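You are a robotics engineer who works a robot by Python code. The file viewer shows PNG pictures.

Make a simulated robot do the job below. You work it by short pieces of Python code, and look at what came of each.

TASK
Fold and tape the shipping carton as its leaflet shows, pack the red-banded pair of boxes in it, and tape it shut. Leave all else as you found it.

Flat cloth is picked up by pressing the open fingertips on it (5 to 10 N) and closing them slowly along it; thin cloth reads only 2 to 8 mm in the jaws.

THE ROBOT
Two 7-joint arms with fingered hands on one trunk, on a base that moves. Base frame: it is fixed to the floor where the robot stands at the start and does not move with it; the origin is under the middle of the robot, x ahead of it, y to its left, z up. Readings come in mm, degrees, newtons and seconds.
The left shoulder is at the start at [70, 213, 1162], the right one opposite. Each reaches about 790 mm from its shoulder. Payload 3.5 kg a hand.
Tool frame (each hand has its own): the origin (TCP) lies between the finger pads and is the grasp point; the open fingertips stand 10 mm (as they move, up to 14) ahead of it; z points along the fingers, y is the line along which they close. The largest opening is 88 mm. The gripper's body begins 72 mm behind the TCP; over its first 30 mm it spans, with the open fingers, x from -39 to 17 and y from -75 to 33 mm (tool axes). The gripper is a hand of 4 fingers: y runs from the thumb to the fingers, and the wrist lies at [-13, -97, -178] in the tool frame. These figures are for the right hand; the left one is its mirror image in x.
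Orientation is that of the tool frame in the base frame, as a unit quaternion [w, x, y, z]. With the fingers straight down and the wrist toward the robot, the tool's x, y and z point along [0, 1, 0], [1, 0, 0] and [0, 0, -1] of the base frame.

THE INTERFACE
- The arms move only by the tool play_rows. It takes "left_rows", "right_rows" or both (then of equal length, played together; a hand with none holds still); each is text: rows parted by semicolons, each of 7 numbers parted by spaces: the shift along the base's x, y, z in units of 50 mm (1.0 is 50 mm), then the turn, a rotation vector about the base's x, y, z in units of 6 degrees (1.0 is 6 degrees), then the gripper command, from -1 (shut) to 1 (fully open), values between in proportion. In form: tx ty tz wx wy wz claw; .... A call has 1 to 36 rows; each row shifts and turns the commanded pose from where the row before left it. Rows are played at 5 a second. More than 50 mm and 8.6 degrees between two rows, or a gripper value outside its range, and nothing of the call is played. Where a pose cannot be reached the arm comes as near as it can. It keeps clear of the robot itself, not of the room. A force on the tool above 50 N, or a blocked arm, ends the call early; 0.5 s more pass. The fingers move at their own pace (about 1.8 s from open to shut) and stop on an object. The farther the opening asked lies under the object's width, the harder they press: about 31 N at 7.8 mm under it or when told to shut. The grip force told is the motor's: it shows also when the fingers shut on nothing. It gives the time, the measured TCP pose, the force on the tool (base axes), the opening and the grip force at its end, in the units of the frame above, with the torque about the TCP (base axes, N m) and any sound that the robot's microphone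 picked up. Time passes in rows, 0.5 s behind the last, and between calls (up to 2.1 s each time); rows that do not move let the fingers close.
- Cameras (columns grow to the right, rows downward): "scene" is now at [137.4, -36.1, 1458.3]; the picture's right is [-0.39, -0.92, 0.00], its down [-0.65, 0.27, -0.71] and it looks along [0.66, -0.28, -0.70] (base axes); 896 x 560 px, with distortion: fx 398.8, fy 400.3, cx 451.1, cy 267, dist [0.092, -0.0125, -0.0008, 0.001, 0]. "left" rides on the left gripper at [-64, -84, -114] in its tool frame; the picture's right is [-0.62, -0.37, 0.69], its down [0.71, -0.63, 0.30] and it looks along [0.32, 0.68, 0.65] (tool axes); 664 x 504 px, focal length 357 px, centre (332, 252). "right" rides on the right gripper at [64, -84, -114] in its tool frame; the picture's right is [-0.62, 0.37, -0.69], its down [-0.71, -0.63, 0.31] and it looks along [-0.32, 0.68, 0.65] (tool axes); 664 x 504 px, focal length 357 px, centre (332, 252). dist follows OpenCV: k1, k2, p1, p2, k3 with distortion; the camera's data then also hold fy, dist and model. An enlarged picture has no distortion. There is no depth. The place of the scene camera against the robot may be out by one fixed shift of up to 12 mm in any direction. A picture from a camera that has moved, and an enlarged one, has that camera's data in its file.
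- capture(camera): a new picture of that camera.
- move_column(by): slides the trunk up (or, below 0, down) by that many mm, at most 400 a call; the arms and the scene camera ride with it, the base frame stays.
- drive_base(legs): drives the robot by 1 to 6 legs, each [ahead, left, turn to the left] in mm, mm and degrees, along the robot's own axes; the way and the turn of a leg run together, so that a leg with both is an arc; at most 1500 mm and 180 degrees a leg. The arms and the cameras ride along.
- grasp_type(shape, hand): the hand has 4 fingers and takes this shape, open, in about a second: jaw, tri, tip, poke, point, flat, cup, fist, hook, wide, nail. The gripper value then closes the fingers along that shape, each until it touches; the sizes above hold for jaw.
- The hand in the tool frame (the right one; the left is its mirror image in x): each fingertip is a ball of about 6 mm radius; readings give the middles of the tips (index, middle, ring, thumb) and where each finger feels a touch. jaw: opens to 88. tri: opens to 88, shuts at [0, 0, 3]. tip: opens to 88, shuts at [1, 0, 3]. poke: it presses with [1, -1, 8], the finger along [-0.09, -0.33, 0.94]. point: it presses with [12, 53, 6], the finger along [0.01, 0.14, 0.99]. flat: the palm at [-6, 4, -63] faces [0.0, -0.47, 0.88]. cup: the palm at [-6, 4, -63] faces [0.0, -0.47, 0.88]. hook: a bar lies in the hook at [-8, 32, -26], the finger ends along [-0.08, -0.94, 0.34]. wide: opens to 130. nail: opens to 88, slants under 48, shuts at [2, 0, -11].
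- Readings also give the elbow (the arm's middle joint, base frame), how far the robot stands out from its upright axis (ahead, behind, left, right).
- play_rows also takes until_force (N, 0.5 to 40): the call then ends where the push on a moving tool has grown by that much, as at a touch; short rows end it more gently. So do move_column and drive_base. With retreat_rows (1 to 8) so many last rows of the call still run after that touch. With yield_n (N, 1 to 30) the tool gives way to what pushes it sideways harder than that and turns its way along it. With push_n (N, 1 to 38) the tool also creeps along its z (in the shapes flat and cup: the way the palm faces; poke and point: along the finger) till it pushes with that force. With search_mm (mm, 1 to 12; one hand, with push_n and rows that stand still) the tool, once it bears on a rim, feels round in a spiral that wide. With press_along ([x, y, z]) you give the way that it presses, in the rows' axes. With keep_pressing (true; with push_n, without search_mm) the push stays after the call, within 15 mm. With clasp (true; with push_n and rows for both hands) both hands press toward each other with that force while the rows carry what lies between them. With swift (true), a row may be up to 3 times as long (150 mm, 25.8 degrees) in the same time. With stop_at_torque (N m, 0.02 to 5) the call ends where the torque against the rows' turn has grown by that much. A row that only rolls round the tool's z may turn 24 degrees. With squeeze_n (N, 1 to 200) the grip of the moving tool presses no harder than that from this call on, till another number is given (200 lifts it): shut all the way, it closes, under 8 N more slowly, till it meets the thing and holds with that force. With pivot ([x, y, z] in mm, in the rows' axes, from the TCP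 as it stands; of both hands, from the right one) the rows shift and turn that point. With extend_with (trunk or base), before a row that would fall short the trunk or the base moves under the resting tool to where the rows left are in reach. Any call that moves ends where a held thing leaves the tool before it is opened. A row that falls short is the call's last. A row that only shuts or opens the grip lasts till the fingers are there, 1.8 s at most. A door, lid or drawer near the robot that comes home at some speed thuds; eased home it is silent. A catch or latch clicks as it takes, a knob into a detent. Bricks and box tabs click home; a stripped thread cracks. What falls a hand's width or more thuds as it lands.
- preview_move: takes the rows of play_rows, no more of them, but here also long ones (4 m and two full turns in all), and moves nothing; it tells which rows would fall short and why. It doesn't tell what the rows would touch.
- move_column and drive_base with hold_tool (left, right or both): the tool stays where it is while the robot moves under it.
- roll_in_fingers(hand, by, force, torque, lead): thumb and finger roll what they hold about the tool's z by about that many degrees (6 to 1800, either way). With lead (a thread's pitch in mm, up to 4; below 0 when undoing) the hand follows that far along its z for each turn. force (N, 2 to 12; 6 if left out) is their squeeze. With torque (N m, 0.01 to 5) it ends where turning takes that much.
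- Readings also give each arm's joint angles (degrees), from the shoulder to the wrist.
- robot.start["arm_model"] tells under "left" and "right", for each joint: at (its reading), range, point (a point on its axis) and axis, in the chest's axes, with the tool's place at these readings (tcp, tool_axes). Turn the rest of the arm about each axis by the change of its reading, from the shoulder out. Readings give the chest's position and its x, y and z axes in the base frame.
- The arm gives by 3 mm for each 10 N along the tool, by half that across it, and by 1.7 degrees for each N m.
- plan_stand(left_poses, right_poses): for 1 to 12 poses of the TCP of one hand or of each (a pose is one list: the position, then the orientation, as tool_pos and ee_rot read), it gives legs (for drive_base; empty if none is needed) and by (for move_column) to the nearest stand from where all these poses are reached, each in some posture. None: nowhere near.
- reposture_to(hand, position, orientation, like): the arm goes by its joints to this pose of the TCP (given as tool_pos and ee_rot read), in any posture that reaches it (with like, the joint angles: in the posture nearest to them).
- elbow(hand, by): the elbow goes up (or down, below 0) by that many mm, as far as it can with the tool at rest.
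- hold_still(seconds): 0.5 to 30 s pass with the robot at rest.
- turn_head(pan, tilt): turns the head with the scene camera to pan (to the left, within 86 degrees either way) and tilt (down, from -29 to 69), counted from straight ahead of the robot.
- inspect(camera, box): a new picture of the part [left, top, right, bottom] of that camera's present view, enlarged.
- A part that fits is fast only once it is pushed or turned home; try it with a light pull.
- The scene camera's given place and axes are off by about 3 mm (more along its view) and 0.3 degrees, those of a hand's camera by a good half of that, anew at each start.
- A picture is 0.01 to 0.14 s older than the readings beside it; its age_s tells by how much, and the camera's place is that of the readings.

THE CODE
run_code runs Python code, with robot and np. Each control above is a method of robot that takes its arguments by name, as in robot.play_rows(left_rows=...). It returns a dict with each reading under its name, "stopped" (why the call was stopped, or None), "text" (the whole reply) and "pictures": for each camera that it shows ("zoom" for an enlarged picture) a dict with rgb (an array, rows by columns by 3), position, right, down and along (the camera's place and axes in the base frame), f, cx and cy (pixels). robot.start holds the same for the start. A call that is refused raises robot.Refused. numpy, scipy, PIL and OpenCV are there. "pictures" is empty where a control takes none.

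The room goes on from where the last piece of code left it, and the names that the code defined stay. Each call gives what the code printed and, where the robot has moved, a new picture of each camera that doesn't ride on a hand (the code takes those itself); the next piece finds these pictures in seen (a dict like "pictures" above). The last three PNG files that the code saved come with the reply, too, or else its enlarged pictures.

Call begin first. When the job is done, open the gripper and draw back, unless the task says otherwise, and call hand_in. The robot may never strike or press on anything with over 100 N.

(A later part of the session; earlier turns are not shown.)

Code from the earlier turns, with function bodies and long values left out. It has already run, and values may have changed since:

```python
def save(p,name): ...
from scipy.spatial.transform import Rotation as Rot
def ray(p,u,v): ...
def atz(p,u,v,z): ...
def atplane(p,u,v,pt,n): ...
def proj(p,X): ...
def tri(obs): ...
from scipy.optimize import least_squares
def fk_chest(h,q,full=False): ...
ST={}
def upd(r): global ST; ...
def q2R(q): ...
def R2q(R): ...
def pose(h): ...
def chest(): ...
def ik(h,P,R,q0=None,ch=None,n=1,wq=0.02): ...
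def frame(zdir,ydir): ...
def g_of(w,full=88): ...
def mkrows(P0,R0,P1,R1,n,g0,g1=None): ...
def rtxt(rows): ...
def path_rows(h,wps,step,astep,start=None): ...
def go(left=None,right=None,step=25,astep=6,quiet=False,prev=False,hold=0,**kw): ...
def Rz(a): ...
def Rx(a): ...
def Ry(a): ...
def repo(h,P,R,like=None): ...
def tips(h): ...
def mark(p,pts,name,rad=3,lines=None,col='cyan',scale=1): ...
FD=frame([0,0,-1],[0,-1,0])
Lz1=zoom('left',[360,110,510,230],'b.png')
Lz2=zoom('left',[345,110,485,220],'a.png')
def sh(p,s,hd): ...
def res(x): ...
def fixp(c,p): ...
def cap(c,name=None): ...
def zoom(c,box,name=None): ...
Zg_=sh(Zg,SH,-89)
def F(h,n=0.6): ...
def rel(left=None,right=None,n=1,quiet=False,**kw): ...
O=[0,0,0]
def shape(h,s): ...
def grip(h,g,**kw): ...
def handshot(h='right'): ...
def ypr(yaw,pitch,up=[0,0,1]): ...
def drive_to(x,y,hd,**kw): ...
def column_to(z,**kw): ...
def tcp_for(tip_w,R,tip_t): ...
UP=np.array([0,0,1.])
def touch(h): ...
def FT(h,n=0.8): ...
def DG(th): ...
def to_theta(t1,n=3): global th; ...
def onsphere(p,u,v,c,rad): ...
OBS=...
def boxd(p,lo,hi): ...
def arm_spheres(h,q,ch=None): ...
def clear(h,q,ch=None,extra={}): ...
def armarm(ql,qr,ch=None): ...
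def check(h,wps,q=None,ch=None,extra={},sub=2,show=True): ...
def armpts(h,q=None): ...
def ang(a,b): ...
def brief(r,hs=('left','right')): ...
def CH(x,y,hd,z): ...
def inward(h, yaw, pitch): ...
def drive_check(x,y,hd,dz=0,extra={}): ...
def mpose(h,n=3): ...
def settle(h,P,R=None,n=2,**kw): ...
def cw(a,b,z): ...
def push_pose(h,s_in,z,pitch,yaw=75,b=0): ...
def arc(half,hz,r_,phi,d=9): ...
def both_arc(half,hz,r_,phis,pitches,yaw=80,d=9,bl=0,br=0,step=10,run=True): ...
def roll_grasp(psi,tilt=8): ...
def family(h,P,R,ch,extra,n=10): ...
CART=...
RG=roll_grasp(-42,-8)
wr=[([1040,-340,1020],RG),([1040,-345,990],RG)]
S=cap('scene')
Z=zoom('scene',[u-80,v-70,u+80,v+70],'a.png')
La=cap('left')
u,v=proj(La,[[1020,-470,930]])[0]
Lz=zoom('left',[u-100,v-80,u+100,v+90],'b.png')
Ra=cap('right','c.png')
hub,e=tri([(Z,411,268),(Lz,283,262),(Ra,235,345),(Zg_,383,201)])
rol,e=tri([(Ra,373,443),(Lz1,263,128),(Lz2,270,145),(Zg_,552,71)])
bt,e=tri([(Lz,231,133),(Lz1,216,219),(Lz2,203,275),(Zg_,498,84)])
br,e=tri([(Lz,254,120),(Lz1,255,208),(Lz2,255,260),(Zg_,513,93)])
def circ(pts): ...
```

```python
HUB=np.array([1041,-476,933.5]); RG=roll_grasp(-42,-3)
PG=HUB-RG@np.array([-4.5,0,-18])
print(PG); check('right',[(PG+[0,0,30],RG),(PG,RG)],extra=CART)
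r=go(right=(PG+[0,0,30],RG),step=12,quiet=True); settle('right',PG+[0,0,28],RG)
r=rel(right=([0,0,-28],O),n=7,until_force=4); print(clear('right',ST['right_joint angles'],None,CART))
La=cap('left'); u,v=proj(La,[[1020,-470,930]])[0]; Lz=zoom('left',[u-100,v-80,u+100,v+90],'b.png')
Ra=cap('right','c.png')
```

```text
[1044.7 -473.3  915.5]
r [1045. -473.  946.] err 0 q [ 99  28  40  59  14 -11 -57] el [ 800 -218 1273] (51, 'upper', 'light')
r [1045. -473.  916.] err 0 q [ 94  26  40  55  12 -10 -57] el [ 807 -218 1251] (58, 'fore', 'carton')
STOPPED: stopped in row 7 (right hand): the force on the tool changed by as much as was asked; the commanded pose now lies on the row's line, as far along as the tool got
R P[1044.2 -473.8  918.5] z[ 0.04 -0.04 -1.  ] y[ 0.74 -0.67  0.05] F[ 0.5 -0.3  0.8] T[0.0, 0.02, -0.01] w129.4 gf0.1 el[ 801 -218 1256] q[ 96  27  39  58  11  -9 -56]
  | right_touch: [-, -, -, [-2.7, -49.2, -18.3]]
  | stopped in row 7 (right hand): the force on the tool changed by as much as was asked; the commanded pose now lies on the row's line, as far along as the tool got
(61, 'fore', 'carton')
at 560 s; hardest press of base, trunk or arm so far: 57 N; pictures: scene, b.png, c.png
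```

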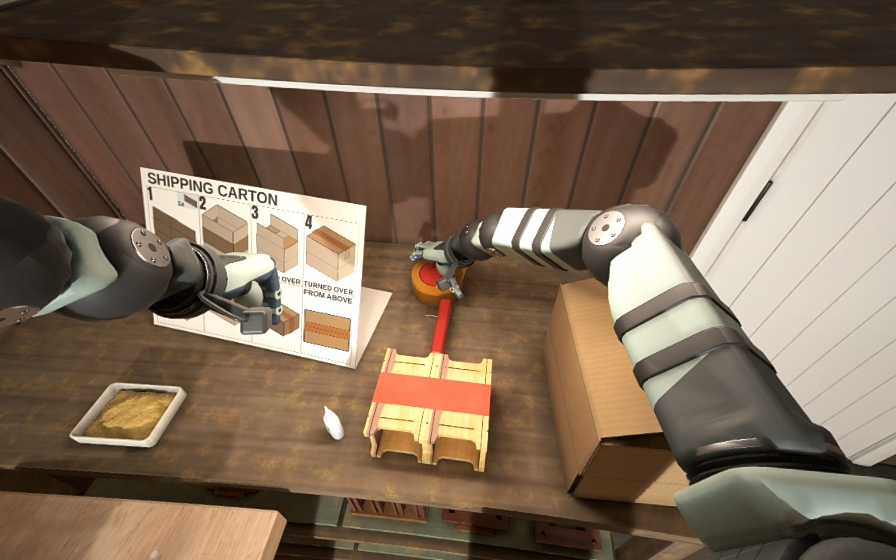

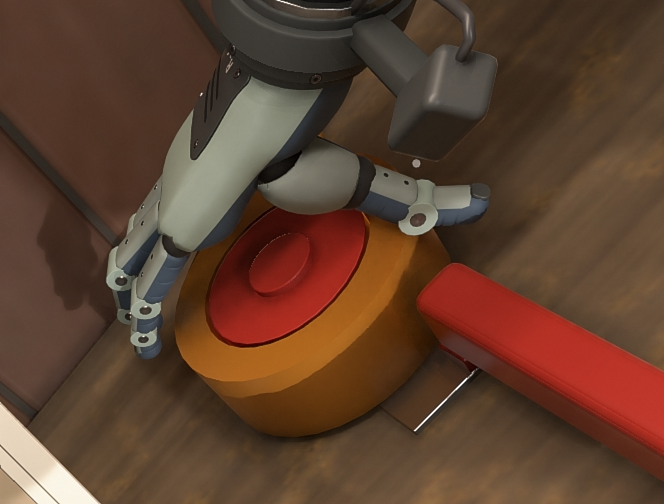

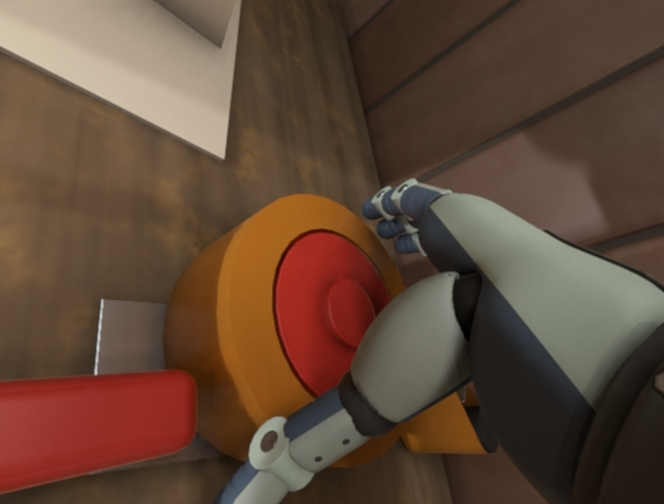

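```python
RG=roll_grasp(-42,-7); PG=HUB-RG@np.array([-4.5,4,-15]); print(PG)
r=go(right=(PG+[0,0,3],RG),step=3,quiet=True)
for g in [0.85,0.75,0.65,0.5,0.2,-1]:
    r=rel(right=[(O,O,g,3)],quiet=True,squeeze_n=200); print(g,ST['right_width'],ST['right_grasp_force'],ST['right_fingertips'],touch('right'),ST['right_contact_force'])
La=cap('left'); u,v=proj(La,[[1020,-470,930]])[0]; Lz=zoom('left',[u-100,v-80,u+100,v+90],'b.png')
Ra=cap('right','c.png')
```

```text
[1042.4 -471.2  918.1]
0.85 123.2 0.0 [[5.1, 65.2, -8.9], [-9.1, 66.4, -7.7], [-23.4, 67.2, -9.5], [-0.3, -66.9, -8.9]] right no touch [-0.9, -0.1, 0.3]
0.75 110.1 2.1 [[5.6, 60.1, -4.2], [-9.3, 61.2, -2.8], [-24.1, 59.3, -4.5], [0.1, -58.4, -3.9]] right_touch: [[4.2, 55.2, -3.6], [-8.1, 57.7, -4.3], -, [-2.5, -49.8, -17.0]] [0.5, -0.5, 1.1]
0.65 105.9 1.6 [[5.6, 58.8, -3.6], [-8.8, 60.0, -2.2], [-22.1, 58.1, -4.2], [0.1, -58.6, -3.4]] right_touch: [[3.7, 54.6, -3.8], [-8.3, 56.0, -2.7], [-22.5, 52.6, -3.9], [-1.5, -49.2, -16.4]] [0.9, -1.8, 2.1]
0.5 105.6 26.2 [[5.9, 56.3, -2.9], [-8.8, 60.0, -2.2], [-22.9, 56.7, -4.0], [-0.4, -54.2, -1.7]] right_touch: [[4.6, 53.8, -3.3], [-8.6, 55.6, -2.6], [-22.0, 54.2, -3.9], [-1.0, -49.9, -5.2]] [0.6, -1.0, 2.6]
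0.2 104.6 31.5 [[5.7, 56.8, -3.6], [-8.5, 58.8, -1.8], [-22.9, 56.7, -4.0], [-0.4, -54.2, -1.7]] right_touch: [[5.3, 53.6, -2.8], [-9.7, 56.3, -2.4], [-22.3, 53.1, -3.0], [-1.2, -49.6, -5.3]] [0.2, -0.9, 3.7]
-1 102.6 30.7 [[5.7, 56.8, -3.6], [-8.5, 58.8, -1.8], [-22.9, 56.7, -4.0], [0.1, -53.9, -1.2]] right_touch: [[4.6, 53.8, -2.7], [-8.6, 56.1, -2.6], [-21.9, 53.8, -2.9], [-0.6, -50.8, -5.7]] [0.0, 0.0, 4.3]
at 568 s; hardest press of base, trunk or arm so far: 57 N; pictures: scene, b.png, c.png
```

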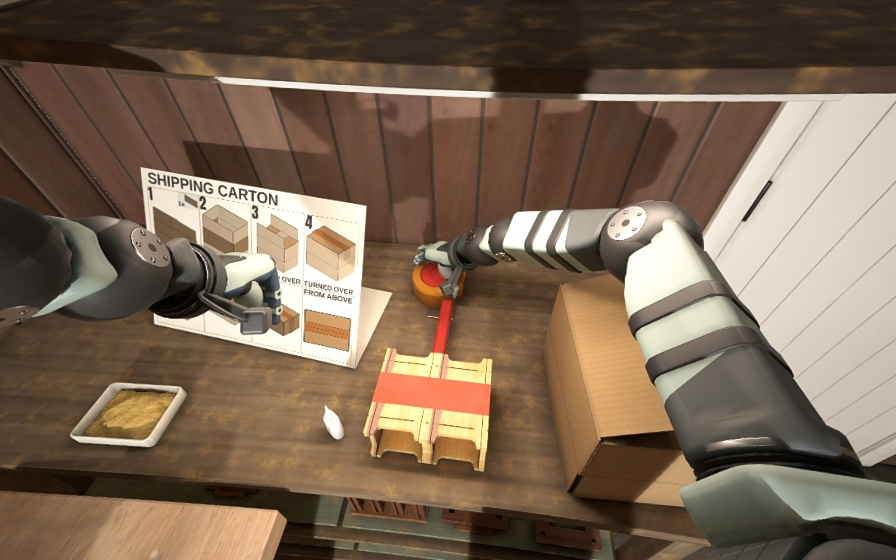

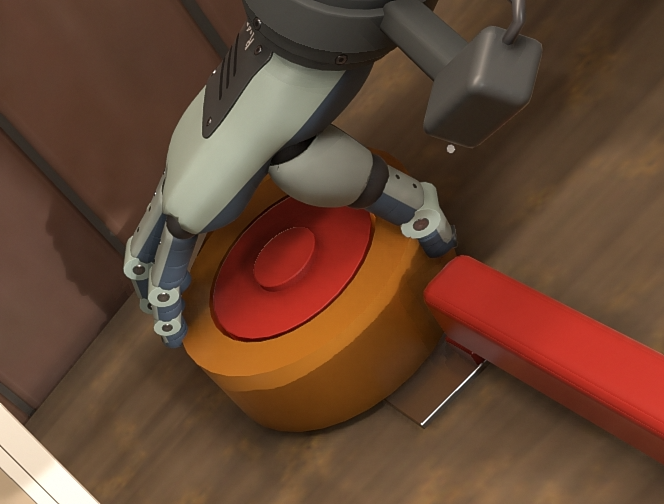

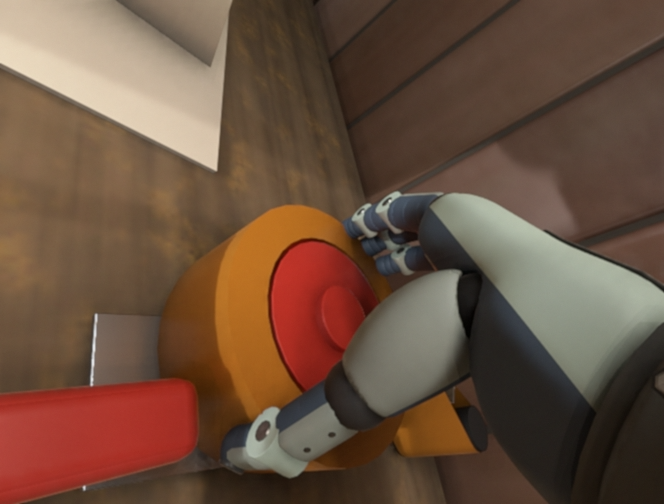

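```python
rel(right=[(O,O,0.78,4)],quiet=True)
H,RH=mpose('right',2); piv=H+RH@np.array([0,-52,-12]); Q=Rot.from_rotvec(RH[:,0]*np.radians(4.8)).as_matrix()
Pn=piv+Q@(H-piv); print(Pn-H,(Q@RH)[:,2])
r=rel(right=(Pn-H,RH[:,0]*4.8),n=4)
for g in [0.6,0.3,-1]:
    r=rel(right=[(O,O,g,3)],quiet=True); print(g,ST['right_width'],ST['right_grasp_force'],ST['right_fingertips'],touch('right'),ST['right_contact_force'])
La=cap('left'); u,v=proj(La,[[1020,-470,930]])[0]; Lz=zoom('left',[u-100,v-80,u+100,v+90],'b.png')
Ra=cap('right','c.png')
```

```text
[-0.5  0.5 -4.4] [ 0. -0. -1.]
R P[1042.1 -471.2  916.3] z[ 0.03 -0.02 -1.  ] y[ 0.74 -0.67  0.04] F[-0.7  1.3  2.1] T[0.03, 0.02, -0.07] w116.1 gf0.0 el[ 804 -218 1258] q[ 96  27  38  58  12 -10 -56]
  | right_touch: [-, -, -, [-1.7, -49.6, -19.1]]
0.6 106.3 12.4 [[5.6, 57.8, -2.5], [-10.5, 58.3, -2.0], [-23.8, 55.8, -3.3], [-0.1, -56.5, -2.7]] right_touch: [[5.0, 53.7, -13.5], [-8.8, 54.4, -1.9], [-23.4, 51.5, -8.2], [-0.9, -50.6, -16.3]] [0.1, -0.9, 2.9]
0.3 103.8 31.9 [[5.6, 57.8, -2.5], [-9.7, 57.2, -1.1], [-23.2, 55.5, -3.1], [-0.2, -54.3, -1.4]] right_touch: [[4.8, 52.0, -12.0], [-9.6, 53.5, -0.9], [-23.1, 52.6, -7.9], [0.6, -50.9, -14.6]] [0.2, -0.7, 3.4]
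-1 103.3 31.4 [[5.6, 57.8, -2.5], [-10.2, 58.1, -1.2], [-23.0, 56.7, -3.1], [1.4, -54.1, 0.0]] right_touch: [[5.5, 53.6, -12.0], [-9.3, 55.0, -0.6], [-23.4, 52.2, -8.5], [-0.4, -50.4, -14.6]] [-1.0, -0.2, 4.5]
at 576 s; hardest press of base, trunk or arm so far: 57 N; pictures: scene, b.png, c.png
```

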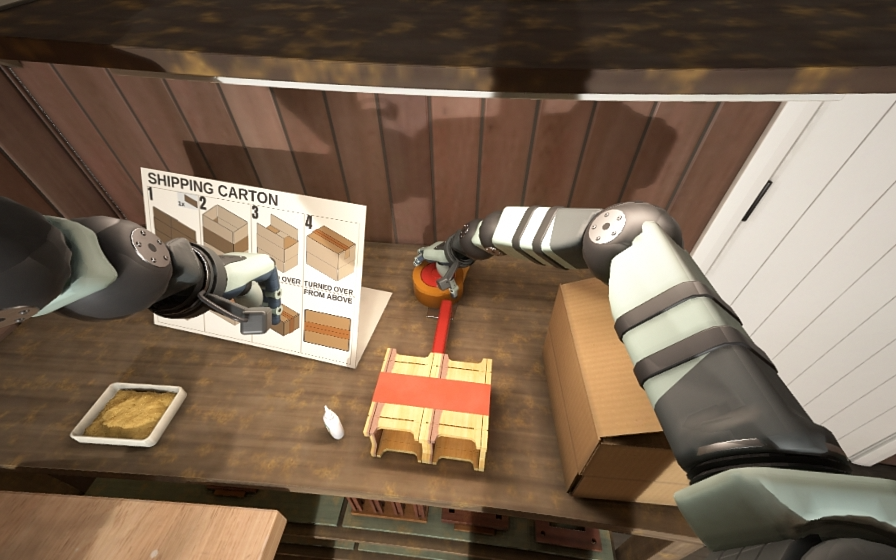

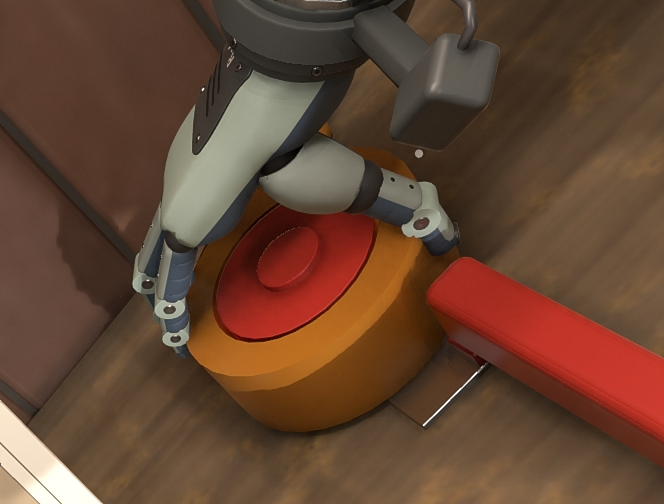

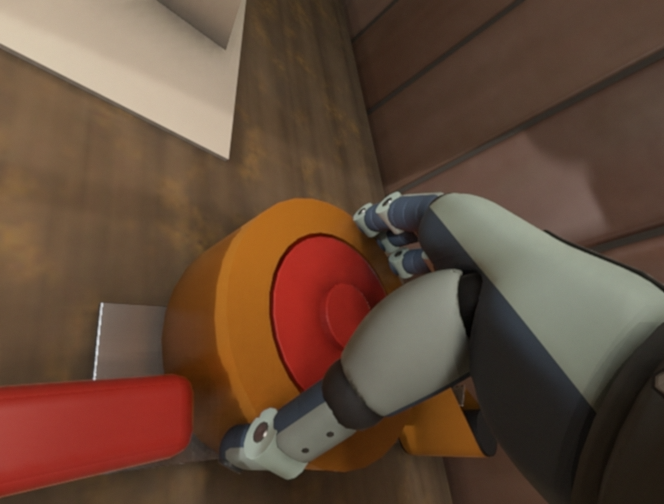

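```python
Rg0=Ra; Hg,RHg=mpose('right',3)
r=rel(right=[([0,0,1.5],[0,0,-5],None,4),(O,O,None,2)]); Ra=cap('right','a.png')
r=rel(right=[([0,0,0],[0,0,5],None,4),([0,0,15],O,None,5),(O,O,None,3)]); print(FT('right',2))
Rb=cap('right','b.png')
La=cap('left'); u,v=proj(La,[[1020,-440,930]])[0]; Lz=zoom('left',[u-140,v-100,u+140,v+120],'c.png')
```

```text
R P[1041.9 -470.5  919.7] z[ 0.03 -0.03 -1.  ] y[ 0.69 -0.73  0.04] F[ 0.4 -0.2  2.3] T[0.01, 0.06, 0.09] w101.9 gf31.6 el[ 802 -219 1264] q[ 97  27  39  61  14  -5 -52]
  | right_mean force: [0.54, -0.54, 2.4]
  | right_touch: [[4.9, 54.5, -10.9], [-9.8, 54.7, -1.1], [-23.0, 52.0, -8.4], [-0.2, -49.2, -15.0]]
R P[1042.9 -470.2  934.5] z[ 0.03 -0.03 -1.  ] y[ 0.74 -0.67  0.04] F[ 0.9  0.  -4.9] T[-0.02, -0.05, 0.02] w101.4 gf30.7 el[ 798 -217 1274] q[100  28  38  61  13  -9 -56]
  | right_mean force: [-0.04, 0.31, -4.29]
  | right_touch: [[4.9, 53.1, -11.3], [-7.7, 54.1, 0.1], [-22.2, 51.8, -7.7], [0.0, -50.9, -15.5]]
(array([ 0.1, -0. , -4.1]), [-0.06, -0.04, -0.02])
Traceback (most recent call last):
  File "code97", line 6, in <module>
    La=cap('left'); u,v=proj(La,[[1020,-440,930]])[0]; Lz=zoom('left',[u-140,v-100,u+140,v+120],'c.png')
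                                                          ~~~~^^^^^^^^^^^^^^^^^^^^^^^^^^^^^^^^^^^^^^^^^^
  File "code17", line 9, in zoom
    p=fixp(c,robot.inspect(camera=c,box=[int(b) for b in box])['pictures']['zoom'])
             ~~~~~~~~~~~~~^^^^^^^^^^^^^^^^^^^^^^^^^^^^^^^^^^^^
Refused: -10 is not a number from 0 to 504
at 583 s; hardest press of base, trunk or arm so far: 57 N; pictures: scene, a.png, b.png
```

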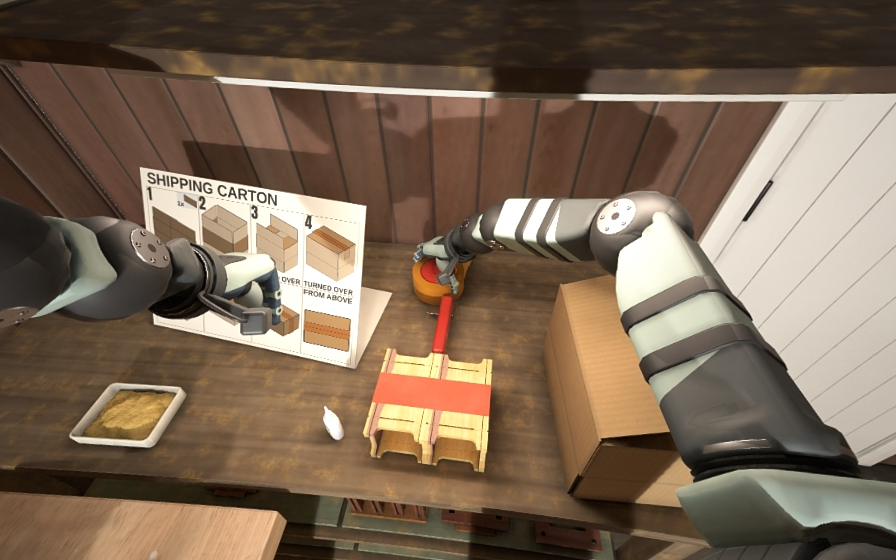

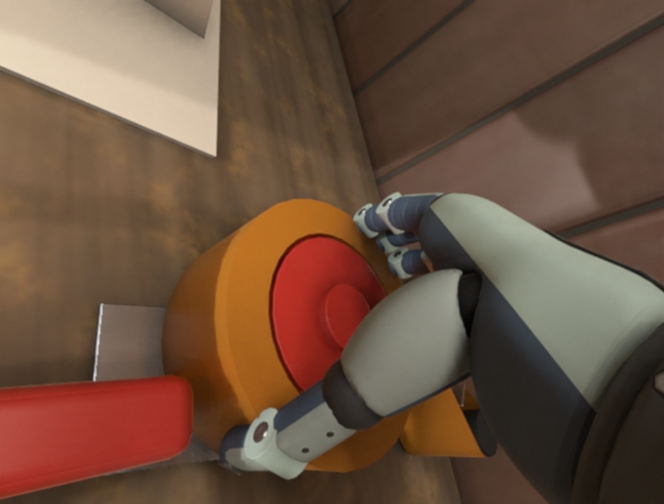

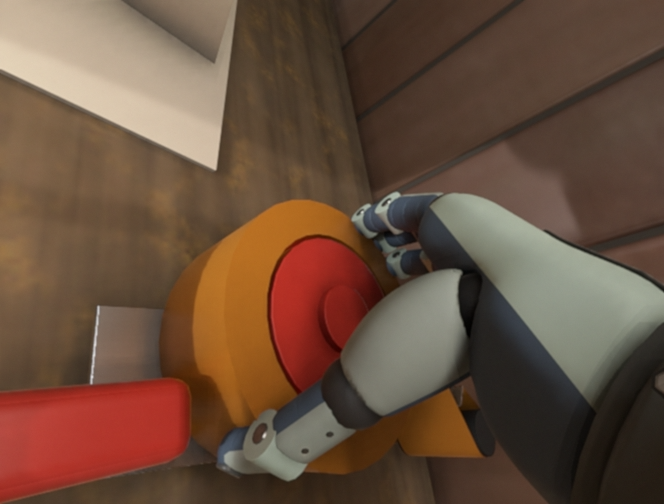

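```python
def zoom(c,box,name=None):
    W,Hh=(896,560) if c=='scene' else (664,504)
    b=[int(np.clip(box[0],0,W)),int(np.clip(box[1],0,Hh)),int(np.clip(box[2],0,W)),int(np.clip(box[3],0,Hh))]
    p=fixp(c,robot.inspect(camera=c,box=b)['pictures']['zoom'])
    if name: save(p,name)
    return p
def zoomat(c,X,half,name=None):
    p=cap(c); u,v=proj(p,[X])[0]; return zoom(c,[u-half,v-half*0.7,u+half,v+half*0.7],name)
H,RH=pose('right')
w=[(H+[0,0,45],RH),(H+[0,0,85],RH)]
qs=check('right',w,extra=CART)
```

```text
r [1043. -470.  979.] err 0 q [106  28  38  64  16 -12 -55] el [ 793 -217 1301] (37, 'upper', 'light')
r [1043. -470. 1019.] err 0 q [111  29  38  66  19 -14 -55] el [ 788 -212 1325] (13, 'upper', 'light')
at 583 s; hardest press of base, trunk or arm so far: 57 N; pictures: none, as the robot has not moved
```

```python
r=go(right=w[0],step=10,quiet=True)
column_to(ST['chest position'][2]-55,hold_tool='both'); brief(ST,('right',)); print(clear('right',ST['right_joint angles'],None,CART))
qs=check('right',[(H+[0,0,88],RH)],extra=CART)
```

```text
chest [922.4, 237.1, 1196.2] None
R P[1040.8 -470.   979.9] z[ 0.03 -0.03 -1.  ] y[ 0.74 -0.67  0.04] F[ 0.3 -1.4 -4. ] T[-0.02, -0.04, 0.01] w101.5 gf30.6 el[ 781 -206 1280] q[114  30  38  68  22 -14 -55]
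  | right_touch: [[6.5, 52.7, -11.1], [-7.9, 54.2, 0.1], [-21.6, 51.0, -8.0], [1.0, -51.5, -15.4]]
(57, 'upper', 'light')
r [1043. -470. 1022.] err 0 q [118  29  39  67  25 -18 -54] el [ 782 -203 1301] (39, 'upper', 'light')
at 586 s; hardest press of base, trunk or arm so far: 57 N; pictures: scene
```

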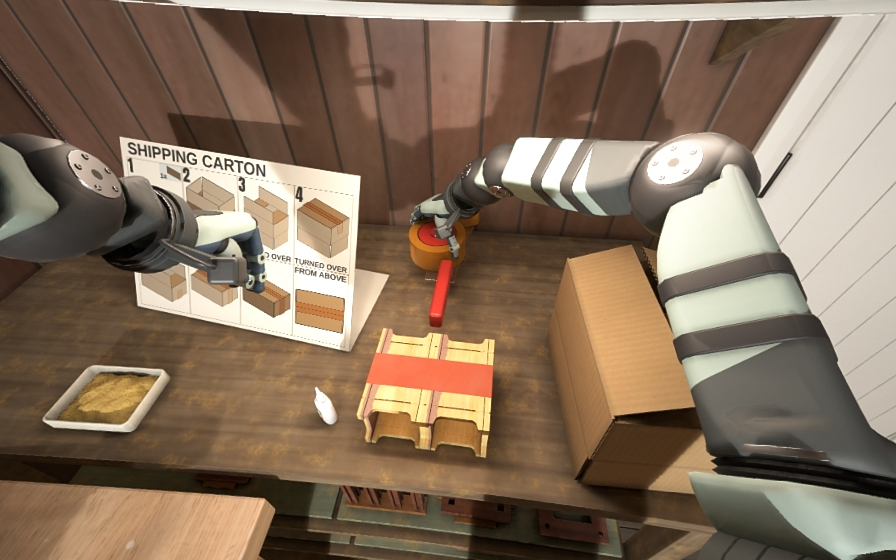

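```python
r=go(right=(H+[0,0,96],RH),step=10); print(clear('right',ST['right_joint angles'],None,CART))
x,y,hd=ST['robot x, y, heading']; print(drive_check(x,y+200,hd,0,CART))
drive_to(x,y+200,hd); brief(ST,('right',))
```

```text
R P[1044.7 -472.  1030. ] z[ 0.03 -0.03 -1.  ] y[ 0.74 -0.67  0.04] F[-0.3 -0.5 -3.8] T[-0.03, -0.05, 0.01] w101.4 gf31.2 el[ 779 -198 1310] q[119  29  38  68  25 -18 -54]
  | right_touch: [[4.5, 53.3, -11.0], [-7.8, 54.1, -0.3], [-21.4, 51.1, -6.3], [0.8, -50.8, -15.2]]
(34, 'upper', 'light')
(33, 'tip', 'leaflet', 'right')
base [920.6, 442.9, -60.3] None chest [921.8, 440.2, 1196.2]
R P[1045.  -269.2 1030.2] z[ 0.03 -0.03 -1.  ] y[ 0.74 -0.67  0.04] F[ 0.4 -0.4 -4.7] T[-0.04, -0.05, -0.01] w101.0 gf30.3 el[ 780    0 1306] q[119  29  38  67  25 -18 -54]
  | right_touch: [[4.7, 53.4, -12.0], [-7.7, 54.7, -0.1], [-22.2, 51.9, -6.9], [1.4, -50.4, -14.6]]
at 590 s; hardest press of base, trunk or arm so far: 57 N; pictures: scene
```

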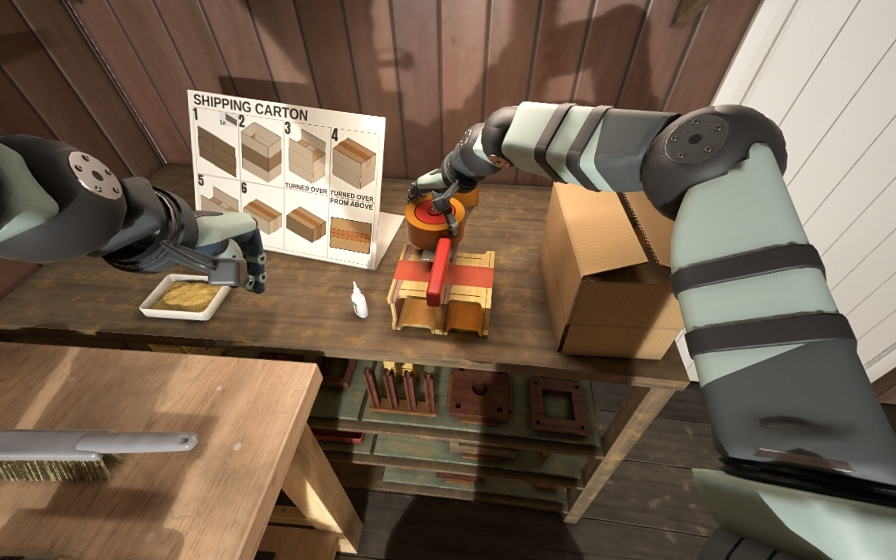

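```python
Hm,RHm=mpose('right',3)
Rz_a=zoom('right',[380,350,540,490],'a.png'); Ra=cap('right','b.png')
Z=zoomat('scene',[1030,-230,1030],80,'c.png')
```

```text
at 591 s; hardest press of base, trunk or arm so far: 57 N; pictures: scene, a.png, b.png, c.png
```

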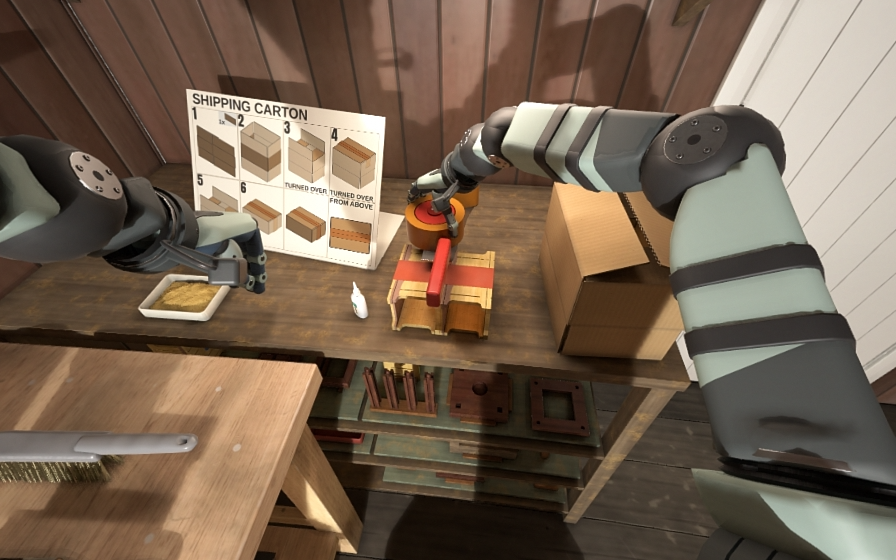

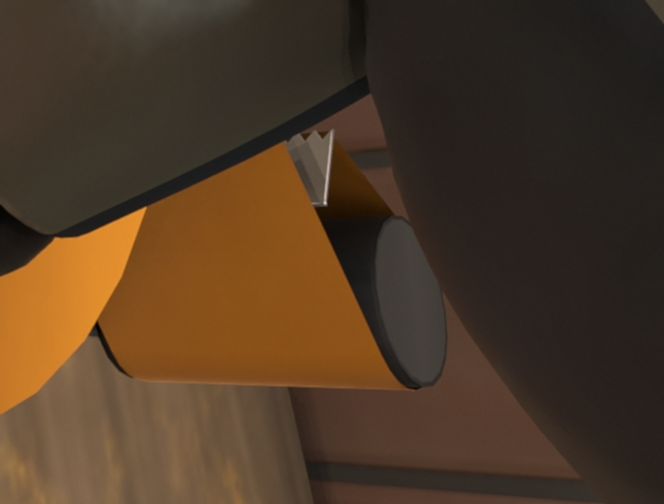

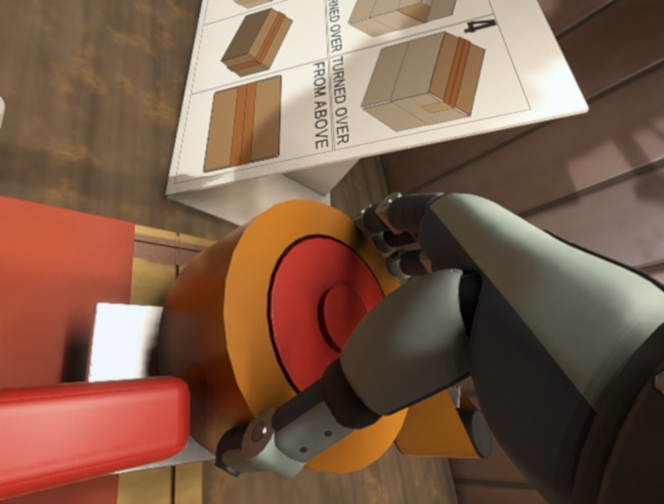

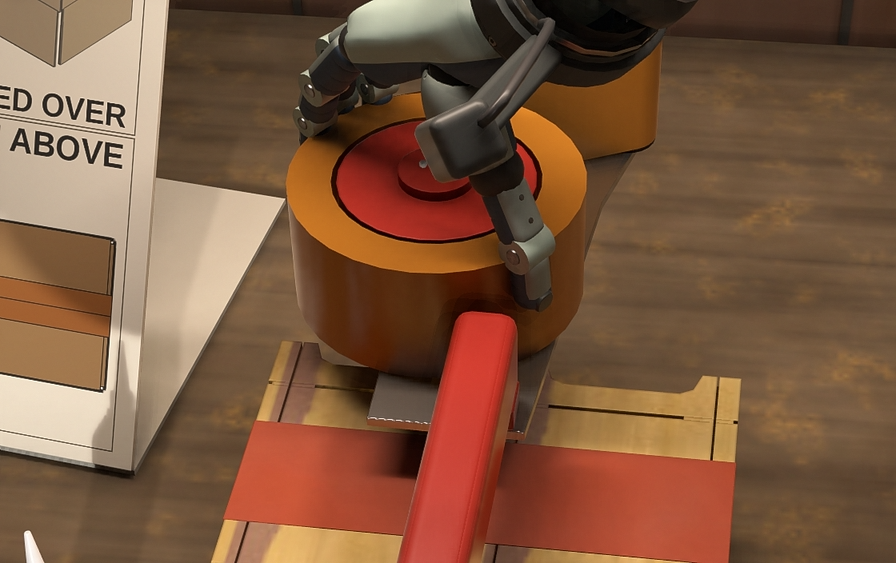

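```python
GM=dict(roller=(0,0,24.4),btip=(26.7,10,25),broot=(17.7,18.8,25),hub=(67,104.5,29),pl1=(84.3,177.5,-25),pl2=(28.3,180,-25.5))
def fit_gun(obs,P0,R0):
    def res(x):
        R=Rot.from_rotvec(x[3:]/100).as_matrix()@R0; out=[]
        for k,p,u,v in obs:
            o,d=ray(p,u,v); out+=list(np.cross(d,P0+x[:3]+R@np.array(GM[k])-o))
        return np.r_[out,x*0.02]
    s=least_squares(res,np.zeros(6)); print('fit rms',np.sqrt(np.mean(s.fun[:-6]**2)).round(2),'dP',s.x[:3],'dR',np.degrees(s.x[3:]/100))
    return P0+s.x[:3],Rot.from_rotvec(s.x[3:]/100).as_matrix()@R0
obs=[('roller',Rz_a,409,302),('btip',Rz_a,333,130),('broot',Rz_a,325,205),('hub',Ra,345,315),('hub',Z,437,168),('pl1',Ra,97,304),('pl1',Z,368,419),('pl2',Z,524,433)]
Pg,Rg=fit_gun(obs,np.array([977,-374,1021.]),np.eye(3))
GP=RHm.T@(Pg-Hm); GR=RHm.T@Rg; print(GP,np.round(GR,3))
def gun_pose():
    P,R=pose('right'); return P+R@GP,R@GR
def hand_for(Pg,Rg):
    R=Rg@GR.T; return Pg-R@GP,R
BC=np.array([731.7,-221.5,0]); BY=93.4; BT=1074; BH=123
def bframe(): m=Rz(BY)@[1,0,0]; return m,np.cross(UP,m)
def gpose(s,z,lam,side=0):
    m,n=bframe(); l=np.radians(lam); a=UP*np.cos(l)+m*np.sin(l); b=-m*np.cos(l)+UP*np.sin(l)
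    return BC+m*s+n*side+UP*z,np.stack([b,a,n],1)
def hpose(s,z,lam,side=0): return hand_for(*gpose(s,z,lam,side))
stroke=[(-BH-25,BT-55,-12),(-BH-13,BT,-5),(-BH,BT+13,15),(-30,BT+13,25),(BH,BT+13,55),(BH+13,BT,70),(BH+13,BT-75,70),(BH+13,BT-75,35)]
for ch in [CH(735,330,-90,1230),CH(735,290,-88,1200),CH(680,320,-80,1200)]:
    print('--',ch[0]); check('right',[hpose(*s) for s in stroke],q=[80,50,80,80,0,-30,-30],ch=ch,extra={k:CART[k] for k in ('carton',)})
```

```text
fit rms 0.85 dP [-0.6 -4.7 -4.2] dR [-0.8 -1.5  1. ]
[-126.2   20.8   13.7] [[ 0.7  0.7 -0. ]
 [ 0.7 -0.7  0. ]
 [ 0.  -0.  -1. ]]
-- [ 735.  330. 1230.]
r [ 734. -461. 1109.] err 59 q [ 88   1  57  11   0 -50  59] el [ 544  -32 1207] (32, 'palm', 'carton')
r [ 732. -438. 1174.] err 45 q [ 93   1  59  11   0 -55  56] el [ 540  -33 1234] (52, 'palm', 'carton')
r [ 729. -386. 1208.] err 7 q [ 90   3  29   4 -51 -40  91] el [ 520  -33 1207] (40, 'cam', 'brk3')
r [ 722. -271. 1214.] err 64 q [ 95   7 -22   4 -81   8 111] el [ 477  -30 1231] (53, 'cam', 'brk3')
r [ 709.  -53. 1206.] err 212 q [ 84  -5 -96   4 -82 113  76] el [ 518  -32 1204] (25, 'wr2', 'carton')
r [ 707.  -10. 1177.] err 230 q [ 74  -8 -83   4 -82 113  51] el [ 535  -21 1146] (-39, 'wr2', 'carton')
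r [ 707.  -10. 1102.] err 218 q [ 60  -7 -80   4 -82 113  39] el [ 533    8 1080] (-40, 'wr2', 'carton')
r [ 711.  -83. 1127.] err 192 q [  75   -3 -104    4  -82  113   88] el [ 508  -25 1162] (-33, 'palm', 'carton')
-- [ 735.  290. 1200.]
r [ 734. -461. 1109.] err 22 q [ 91   4  58  11   0 -59  60] el [ 541  -80 1192] (58, 'palm', 'carton')
r [ 732. -438. 1174.] err 10 q [ 95   2  57   6  -5 -66  62] el [ 548  -80 1211] (30, 'cam', 'brk1')
r [ 729. -386. 1208.] err 18 q [100   6 -28   4 -72   5 128] el [ 492  -78 1227] (35, 'cam', 'brk3')
r [ 722. -271. 1214.] err 95 q [103   3 -69   4 -82  52 126] el [ 491  -73 1256] (34, 'cam', 'brk3')
r [ 709.  -53. 1206.] err 254 q [ 90  -5 -98   4 -82 113  81] el [ 532  -81 1206] (35, 'wr2', 'carton')
r [ 707.  -10. 1177.] err 276 q [ 78  -9 -83   4 -82 113  54] el [ 554  -72 1136] (-40, 'wr2', 'carton')
r [ 707.  -10. 1102.] err 266 q [ 61  -9 -79   4 -82 113  40] el [ 553  -41 1054] (-40, 'wr2', 'carton')
r [ 711.  -83. 1127.] err 239 q [  78   -3 -105    4  -82  113   91] el [ 523  -76 1147] (-33, 'palm', 'carton')
-- [ 680.  320. 1200.]
r [ 734. -461. 1109.] err 26 q [ 91   8  57  11   0 -55  62] el [ 520  -77 1191] (54, 'palm', 'carton')
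r [ 732. -438. 1174.] err 14 q [ 97   8  57  11   0 -59  60] el [ 517  -77 1220] (33, 'cam', 'brk1')
r [ 729. -386. 1208.] err 18 q [100   9 -29   4 -68   4 130] el [ 474  -78 1227] (35, 'cam', 'brk3')
r [ 722. -271. 1214.] err 93 q [100  11 -26   4 -82   8 116] el [ 463  -77 1227] (32, 'cam', 'brk3')
r [ 709.  -53. 1206.] err 245 q [ 89  -2 -95   4 -82 113  78] el [ 516  -77 1197] (21, 'wr2', 'carton')
r [ 707.  -10. 1177.] err 261 q [ 76  -7 -77   4 -82 113  47] el [ 543  -62 1121] (-44, 'wr', 'carton')
r [ 707.  -10. 1102.] err 250 q [ 60  -8 -72   4 -82 113  34] el [ 541  -29 1046] (-45, 'wr', 'bench')
r [ 711.  -83. 1127.] err 229 q [  78    0 -102    4  -82  113   89] el [ 505  -73 1144] (-39, 'wr2', 'carton')
at 591 s; hardest press of base, trunk or arm so far: 57 N; pictures: none, as the robot has not moved
```

```python
def gun_clear(Pg,Rg,extra={}):
    pts=[(b,a,n) for b in (35,58) for a in (200,250,298) for n in (-16,16)]+[(67+54.5*np.cos(t),104.5+54.5*np.sin(t),n) for t in np.linspace(0,2*np.pi,16) for n in (-28,26)]
    X=np.array(pts)@Rg.T+Pg; return min((round(float(boxd(X,lo,hi).min())),k) for k,(lo,hi) in {**OBS,**extra}.items())
for s in stroke: print(s,gun_clear(*gpose(*s),{'carton':CART['carton']}))
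def best_ik(h,P,R,ch,n=6,extra={}):
    seeds=[[100,40,60,80,0,-30,-30],[60,40,80,80,-20,-30,-30],[110,60,60,110,20,0,0],[30,30,100,90,-30,-30,-60],[120,20,30,70,10,-20,20],[80,50,40,80,-40,-30,30]]
    out=[ik(h,P,R,q0=s,ch=ch)[0] for s in seeds[:n]]; out=[o for o in out if o[0]<1.5]
    return [(np.round(o[1]).astype(int).tolist(),np.round(o[2][3]).astype(int).tolist(),clear(h,o[1],ch,extra)) for o in out]
for ch in [CH(640,225,-75,1220),CH(600,240,-70,1220)]:
    print('--',ch[0])
    for s in [stroke[0],stroke[3]]:
        for o in best_ik('right',*hpose(*s),ch,4): print(s,o)
for ch in [CH(640,420,-75,1220)]:
    print('--',ch[0])
    for s in [stroke[3],stroke[6]]:
        for o in best_ik('right',*hpose(*s),ch,4): print(s,o)
```

```text
(-148, 1019, -12) (61, 'carton')
(-136, 1074, -5) (38, 'shelf')
(-123, 1087, 15) (16, 'shelf')
(-30, 1087, 25) (43, 'shelf')
(123, 1087, 55) (79, 'carton')
(136, 1074, 70) (75, 'carton')
(136, 999, 70) (37, 'carton')
(136, 999, 35) (0, 'carton')
-- [ 640.  225. 1220.]
(-148, 1019, -12) ([93, 35, 84, 65, 28, -24, 39], [378, -181, 1232], (46, 'cam', 'brk2'))
(-148, 1019, -12) ([93, 35, 83, 65, 28, -24, 39], [378, -181, 1232], (46, 'cam', 'brk2'))
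(-148, 1019, -12) ([95, 35, 78, 65, 24, -25, 42], [378, -181, 1239], (46, 'cam', 'brk2'))
(-148, 1019, -12) ([86, 34, 101, 61, 42, -19, 27], [384, -183, 1207], (46, 'cam', 'brk2'))
(-30, 1087, 25) ([113, 61, 70, 130, 9, 23, 28], [258, -111, 1277], (74, 'cam', 'shelf'))
(-30, 1087, 25) ([92, 62, 95, 130, 20, 23, 25], [256, -117, 1231], (74, 'cam', 'shelf'))
(-30, 1087, 25) ([112, 61, 70, 130, 9, 23, 28], [258, -111, 1276], (74, 'cam', 'shelf'))
(-30, 1087, 25) ([76, 60, 116, 129, 29, 24, 23], [262, -120, 1192], (74, 'cam', 'shelf'))
-- [ 600.  240. 1220.]
(-148, 1019, -12) ([92, 36, 85, 62, 29, -22, 39], [371, -187, 1229], (46, 'cam', 'brk2'))
(-148, 1019, -12) ([92, 36, 86, 62, 30, -22, 38], [371, -187, 1228], (46, 'cam', 'brk2'))
(-148, 1019, -12) ([95, 36, 79, 63, 24, -23, 43], [371, -187, 1238], (46, 'cam', 'brk2'))
(-148, 1019, -12) ([85, 34, 102, 59, 42, -17, 28], [377, -188, 1206], (46, 'cam', 'brk2'))
(-30, 1087, 25) ([112, 59, 70, 128, 10, 27, 30], [254, -132, 1278], (74, 'cam', 'shelf'))
(-30, 1087, 25) ([92, 61, 96, 127, 21, 27, 26], [253, -137, 1230], (74, 'cam', 'shelf'))
(-30, 1087, 25) ([112, 59, 70, 128, 10, 27, 30], [254, -132, 1278], (74, 'cam', 'shelf'))
(-30, 1087, 25) ([73, 58, 119, 127, 32, 29, 23], [261, -141, 1184], (74, 'cam', 'shelf'))
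-- [ 640.  420. 1220.]
(-30, 1087, 25) ([99, 43, 79, 78, 8, -8, 20], [337, 29, 1253], (74, 'cam', 'shelf'))
(-30, 1087, 25) ([97, 43, 84, 78, 10, -8, 18], [337, 29, 1246], (74, 'cam', 'shelf'))
(-30, 1087, 25) ([102, 43, 75, 79, 5, -9, 23], [339, 30, 1262], (74, 'cam', 'shelf'))
(-30, 1087, 25) ([90, 43, 96, 78, 18, -7, 12], [338, 27, 1225], (74, 'cam', 'shelf'))
(136, 999, 70) ([68, 56, 62, 128, -58, 6, -64], [273, 79, 1137], (170, 'wr2', 'bench'))
(136, 999, 70) ([51, 59, 83, 128, -47, 4, -66], [258, 108, 1106], (170, 'wr2', 'bench'))
(136, 999, 70) ([64, 57, 67, 128, -55, 5, -64], [269, 86, 1130], (170, 'wr2', 'bench'))
(136, 999, 70) ([32, 58, 107, 129, -34, 2, -68], [252, 140, 1073], (170, 'wr2', 'bench'))
at 591 s; hardest press of base, trunk or arm so far: 57 N; pictures: none, as the robot has not moved
```

```python
H,RH=pose('right')
w=[(H+[-10,40,70],RH),(H+[-20,125,165],RH)]
check('right',w,extra=CART)
for P,R in w: print(gun_clear(P+R@GP,R@GR,CART))
wl=[([1230,40,1200],FD)]; check('left',wl)
r=go(right=w,step=15); r=go(left=wl,quiet=True)
print(drive_check(640,440,-76,0,CART),armarm(ST['left_joint angles'],ST['right_joint angles']))
```

```text
r [1035. -231. 1099.] err 0 q [132  32  39  79  32 -19 -51] el [ 753   23 1353] (71, 'palm', 'leaflet')
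r [1025. -146. 1194.] err 0 q [150  34  43  94  44 -22 -44] el [ 713   74 1407] (77, 'wr', 'shelf')
(55, 'leaflet')
(111, 'leaflet')
l [1230.   40. 1200.] err 0 q [146  27  61 102  51 -21 -36] el [1319  398 1417] (248, 'palm', 'shelf')
R P[1022.8 -144.1 1194.4] z[ 0.03 -0.03 -1.  ] y[ 0.74 -0.67  0.04] F[ 0.2  0.2 -2.6] T[-0.05, -0.06, 0.06] w100.3 gf31.2 el[ 706   78 1408] q[151  35  43  95  44 -22 -44]
  | right_touch: [[5.8, 52.7, -9.7], [-8.5, 53.9, 0.3], [-21.4, 50.3, -6.5], [0.6, -51.0, -14.7]]
(82, 'tip', 'ridge', 'right') (176, 'cam', 'cam')
at 596 s; hardest press of base, trunk or arm so far: 57 N; pictures: scene
```

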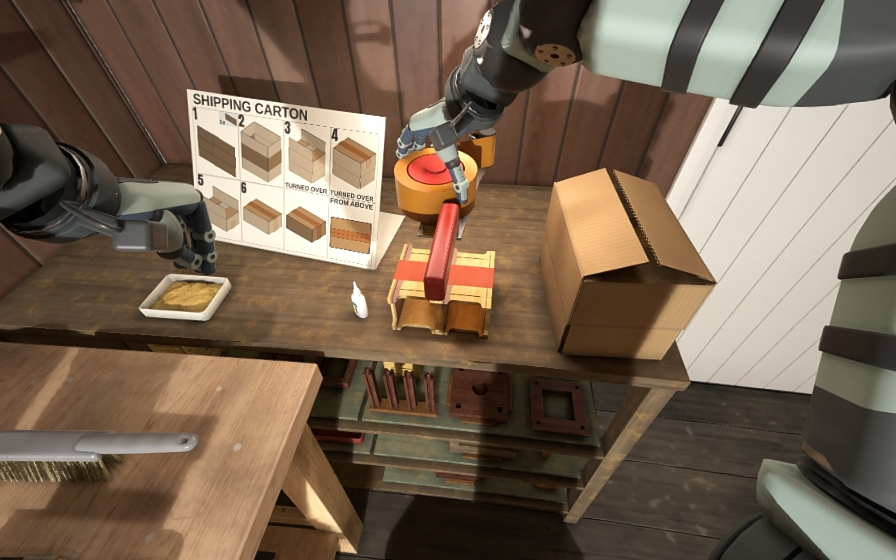

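```python
drive_to(640,440,-76); upd(robot.turn_head(pan=-5,tilt=38)); brief(ST)
H,RH=pose('right'); Pt,Rt=hpose(-20,BT+55,35,side=190); print(Pt)
rv=Rot.from_matrix(Rt@RH.T).as_rotvec(); print(np.degrees(np.linalg.norm(rv)))
w=[(H+(Pt-H)*min(1,t*1.5),Rot.from_rotvec(rv*t).as_matrix()@RH) for t in (0.2,0.4,0.6,0.8,1)]
check('right',w,extra=CART)
for P,R in w: print(gun_clear(P+R@GP,R@GR,CART),P+R@GP)
```

```text
base [639.5, 439.7, -76.2] None chest [642.9, 438.3, 1195.9]
L P[ 824.5  -31.2 1200. ] z[ 0. -0. -1.] y[-0.28 -0.96 -0.  ] F[0.1 0.  0. ] T[0.0, -0.01, -0.01] w0.0 gf10.2 el[1010  292 1420] q[147  27  61 102  50 -21 -36]
R P[ 577.2 -151.3 1195.2] z[ 0.02 -0.04 -1.  ] y[ 0.53 -0.85  0.04] F[-0.8 -0.1 -4.5] T[-0.05, -0.04, -0.02] w100.2 gf30.8 el[ 337  149 1409] q[151  35  43  95  44 -22 -44]
  | right_touch: [[6.3, 52.6, -10.4], [-7.7, 53.5, -0.5], [-21.6, 52.2, -7.8], [0.2, -50.7, -14.7]]
[ 530.8 -250.2 1257. ]
94.98806960748327
r [ 563. -181. 1214.] err 0 q [145  41  45  83  39 -30 -39] el [ 313  133 1377] (100, 'palm', 'shelf')
r [ 549. -211. 1232.] err 0 q [137  46  51  73  34 -38 -31] el [ 298  118 1346] (106, 'palm', 'shelf')
r [ 535. -240. 1251.] err 0 q [127  49  59  64  28 -43 -20] el [ 290  103 1313] (113, 'cam', 'shelf')
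r [ 531. -250. 1257.] err 0 q [117  56  71  67  20 -39  -6] el [ 267  104 1275] (136, 'cam', 'shelf')
r [ 531. -250. 1257.] err 0 q [106  63  80  76   8 -30  10] el [ 245  114 1237] (163, 'cam', 'shelf')
(103, 'ridge') [ 469.3 -253.  1163.4]
(130, 'carton') [ 469.1 -266.  1148.4]
(115, 'shelf') [ 479.4 -277.2 1141.1]
(98, 'shelf') [ 506.8 -268.8 1132. ]
(81, 'shelf') [ 543.2 -252.7 1129. ]
at 600 s; hardest press of base, trunk or arm so far: 57 N; pictures: scene
```

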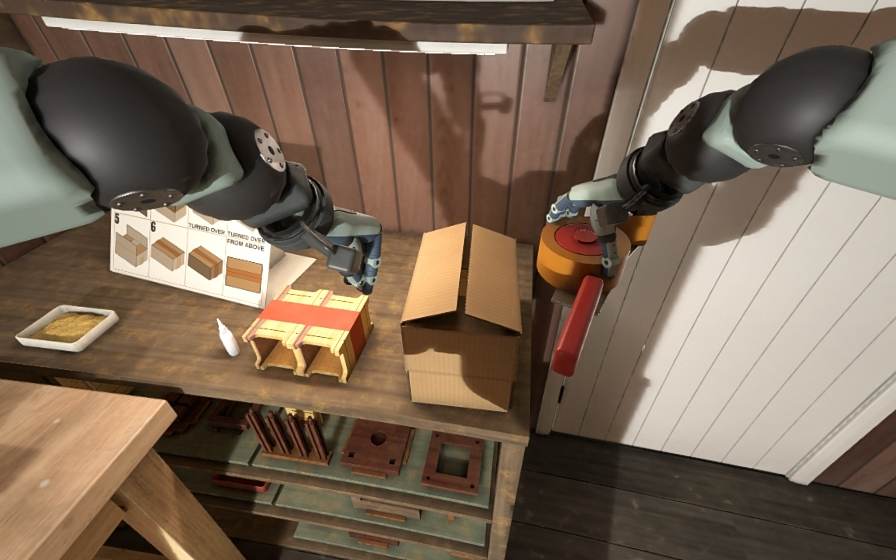

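```python
r=go(right=w,step=15,astep=4); print(FT('right',1.5))
Hm,RHm=mpose('right',3); Pg0,Rg0=Hm+RHm@GP,RHm@GR
Rz_a=zoom('right',[380,350,540,490],'a.png'); Ra=cap('right')
Z=zoomat('scene',Pg0+Rg0@[35,130,0],125,'b.png')
La=cap('left','c.png')
```

```text
R P[ 531.1 -250.4 1254.9] z[ 1.    0.04 -0.01] y[ 0.04 -0.99 -0.14] F[-0.4 -1.  -3.9] T[-0.03, 0.01, -0.02] w100.4 gf31.7 el[ 240  116 1238] q[108  64  78  78   8 -29  11]
  | right_touch: [[4.9, 53.7, -9.9], [-9.3, 53.8, 0.0], [-23.2, 52.5, -8.0], [-0.4, -51.0, -14.8]]
(array([-0.1,  0. , -4.2]), [-0.07, 0.04, 0.03])
at 609 s; hardest press of base, trunk or arm so far: 57 N; pictures: scene, a.png, b.png, c.png
```

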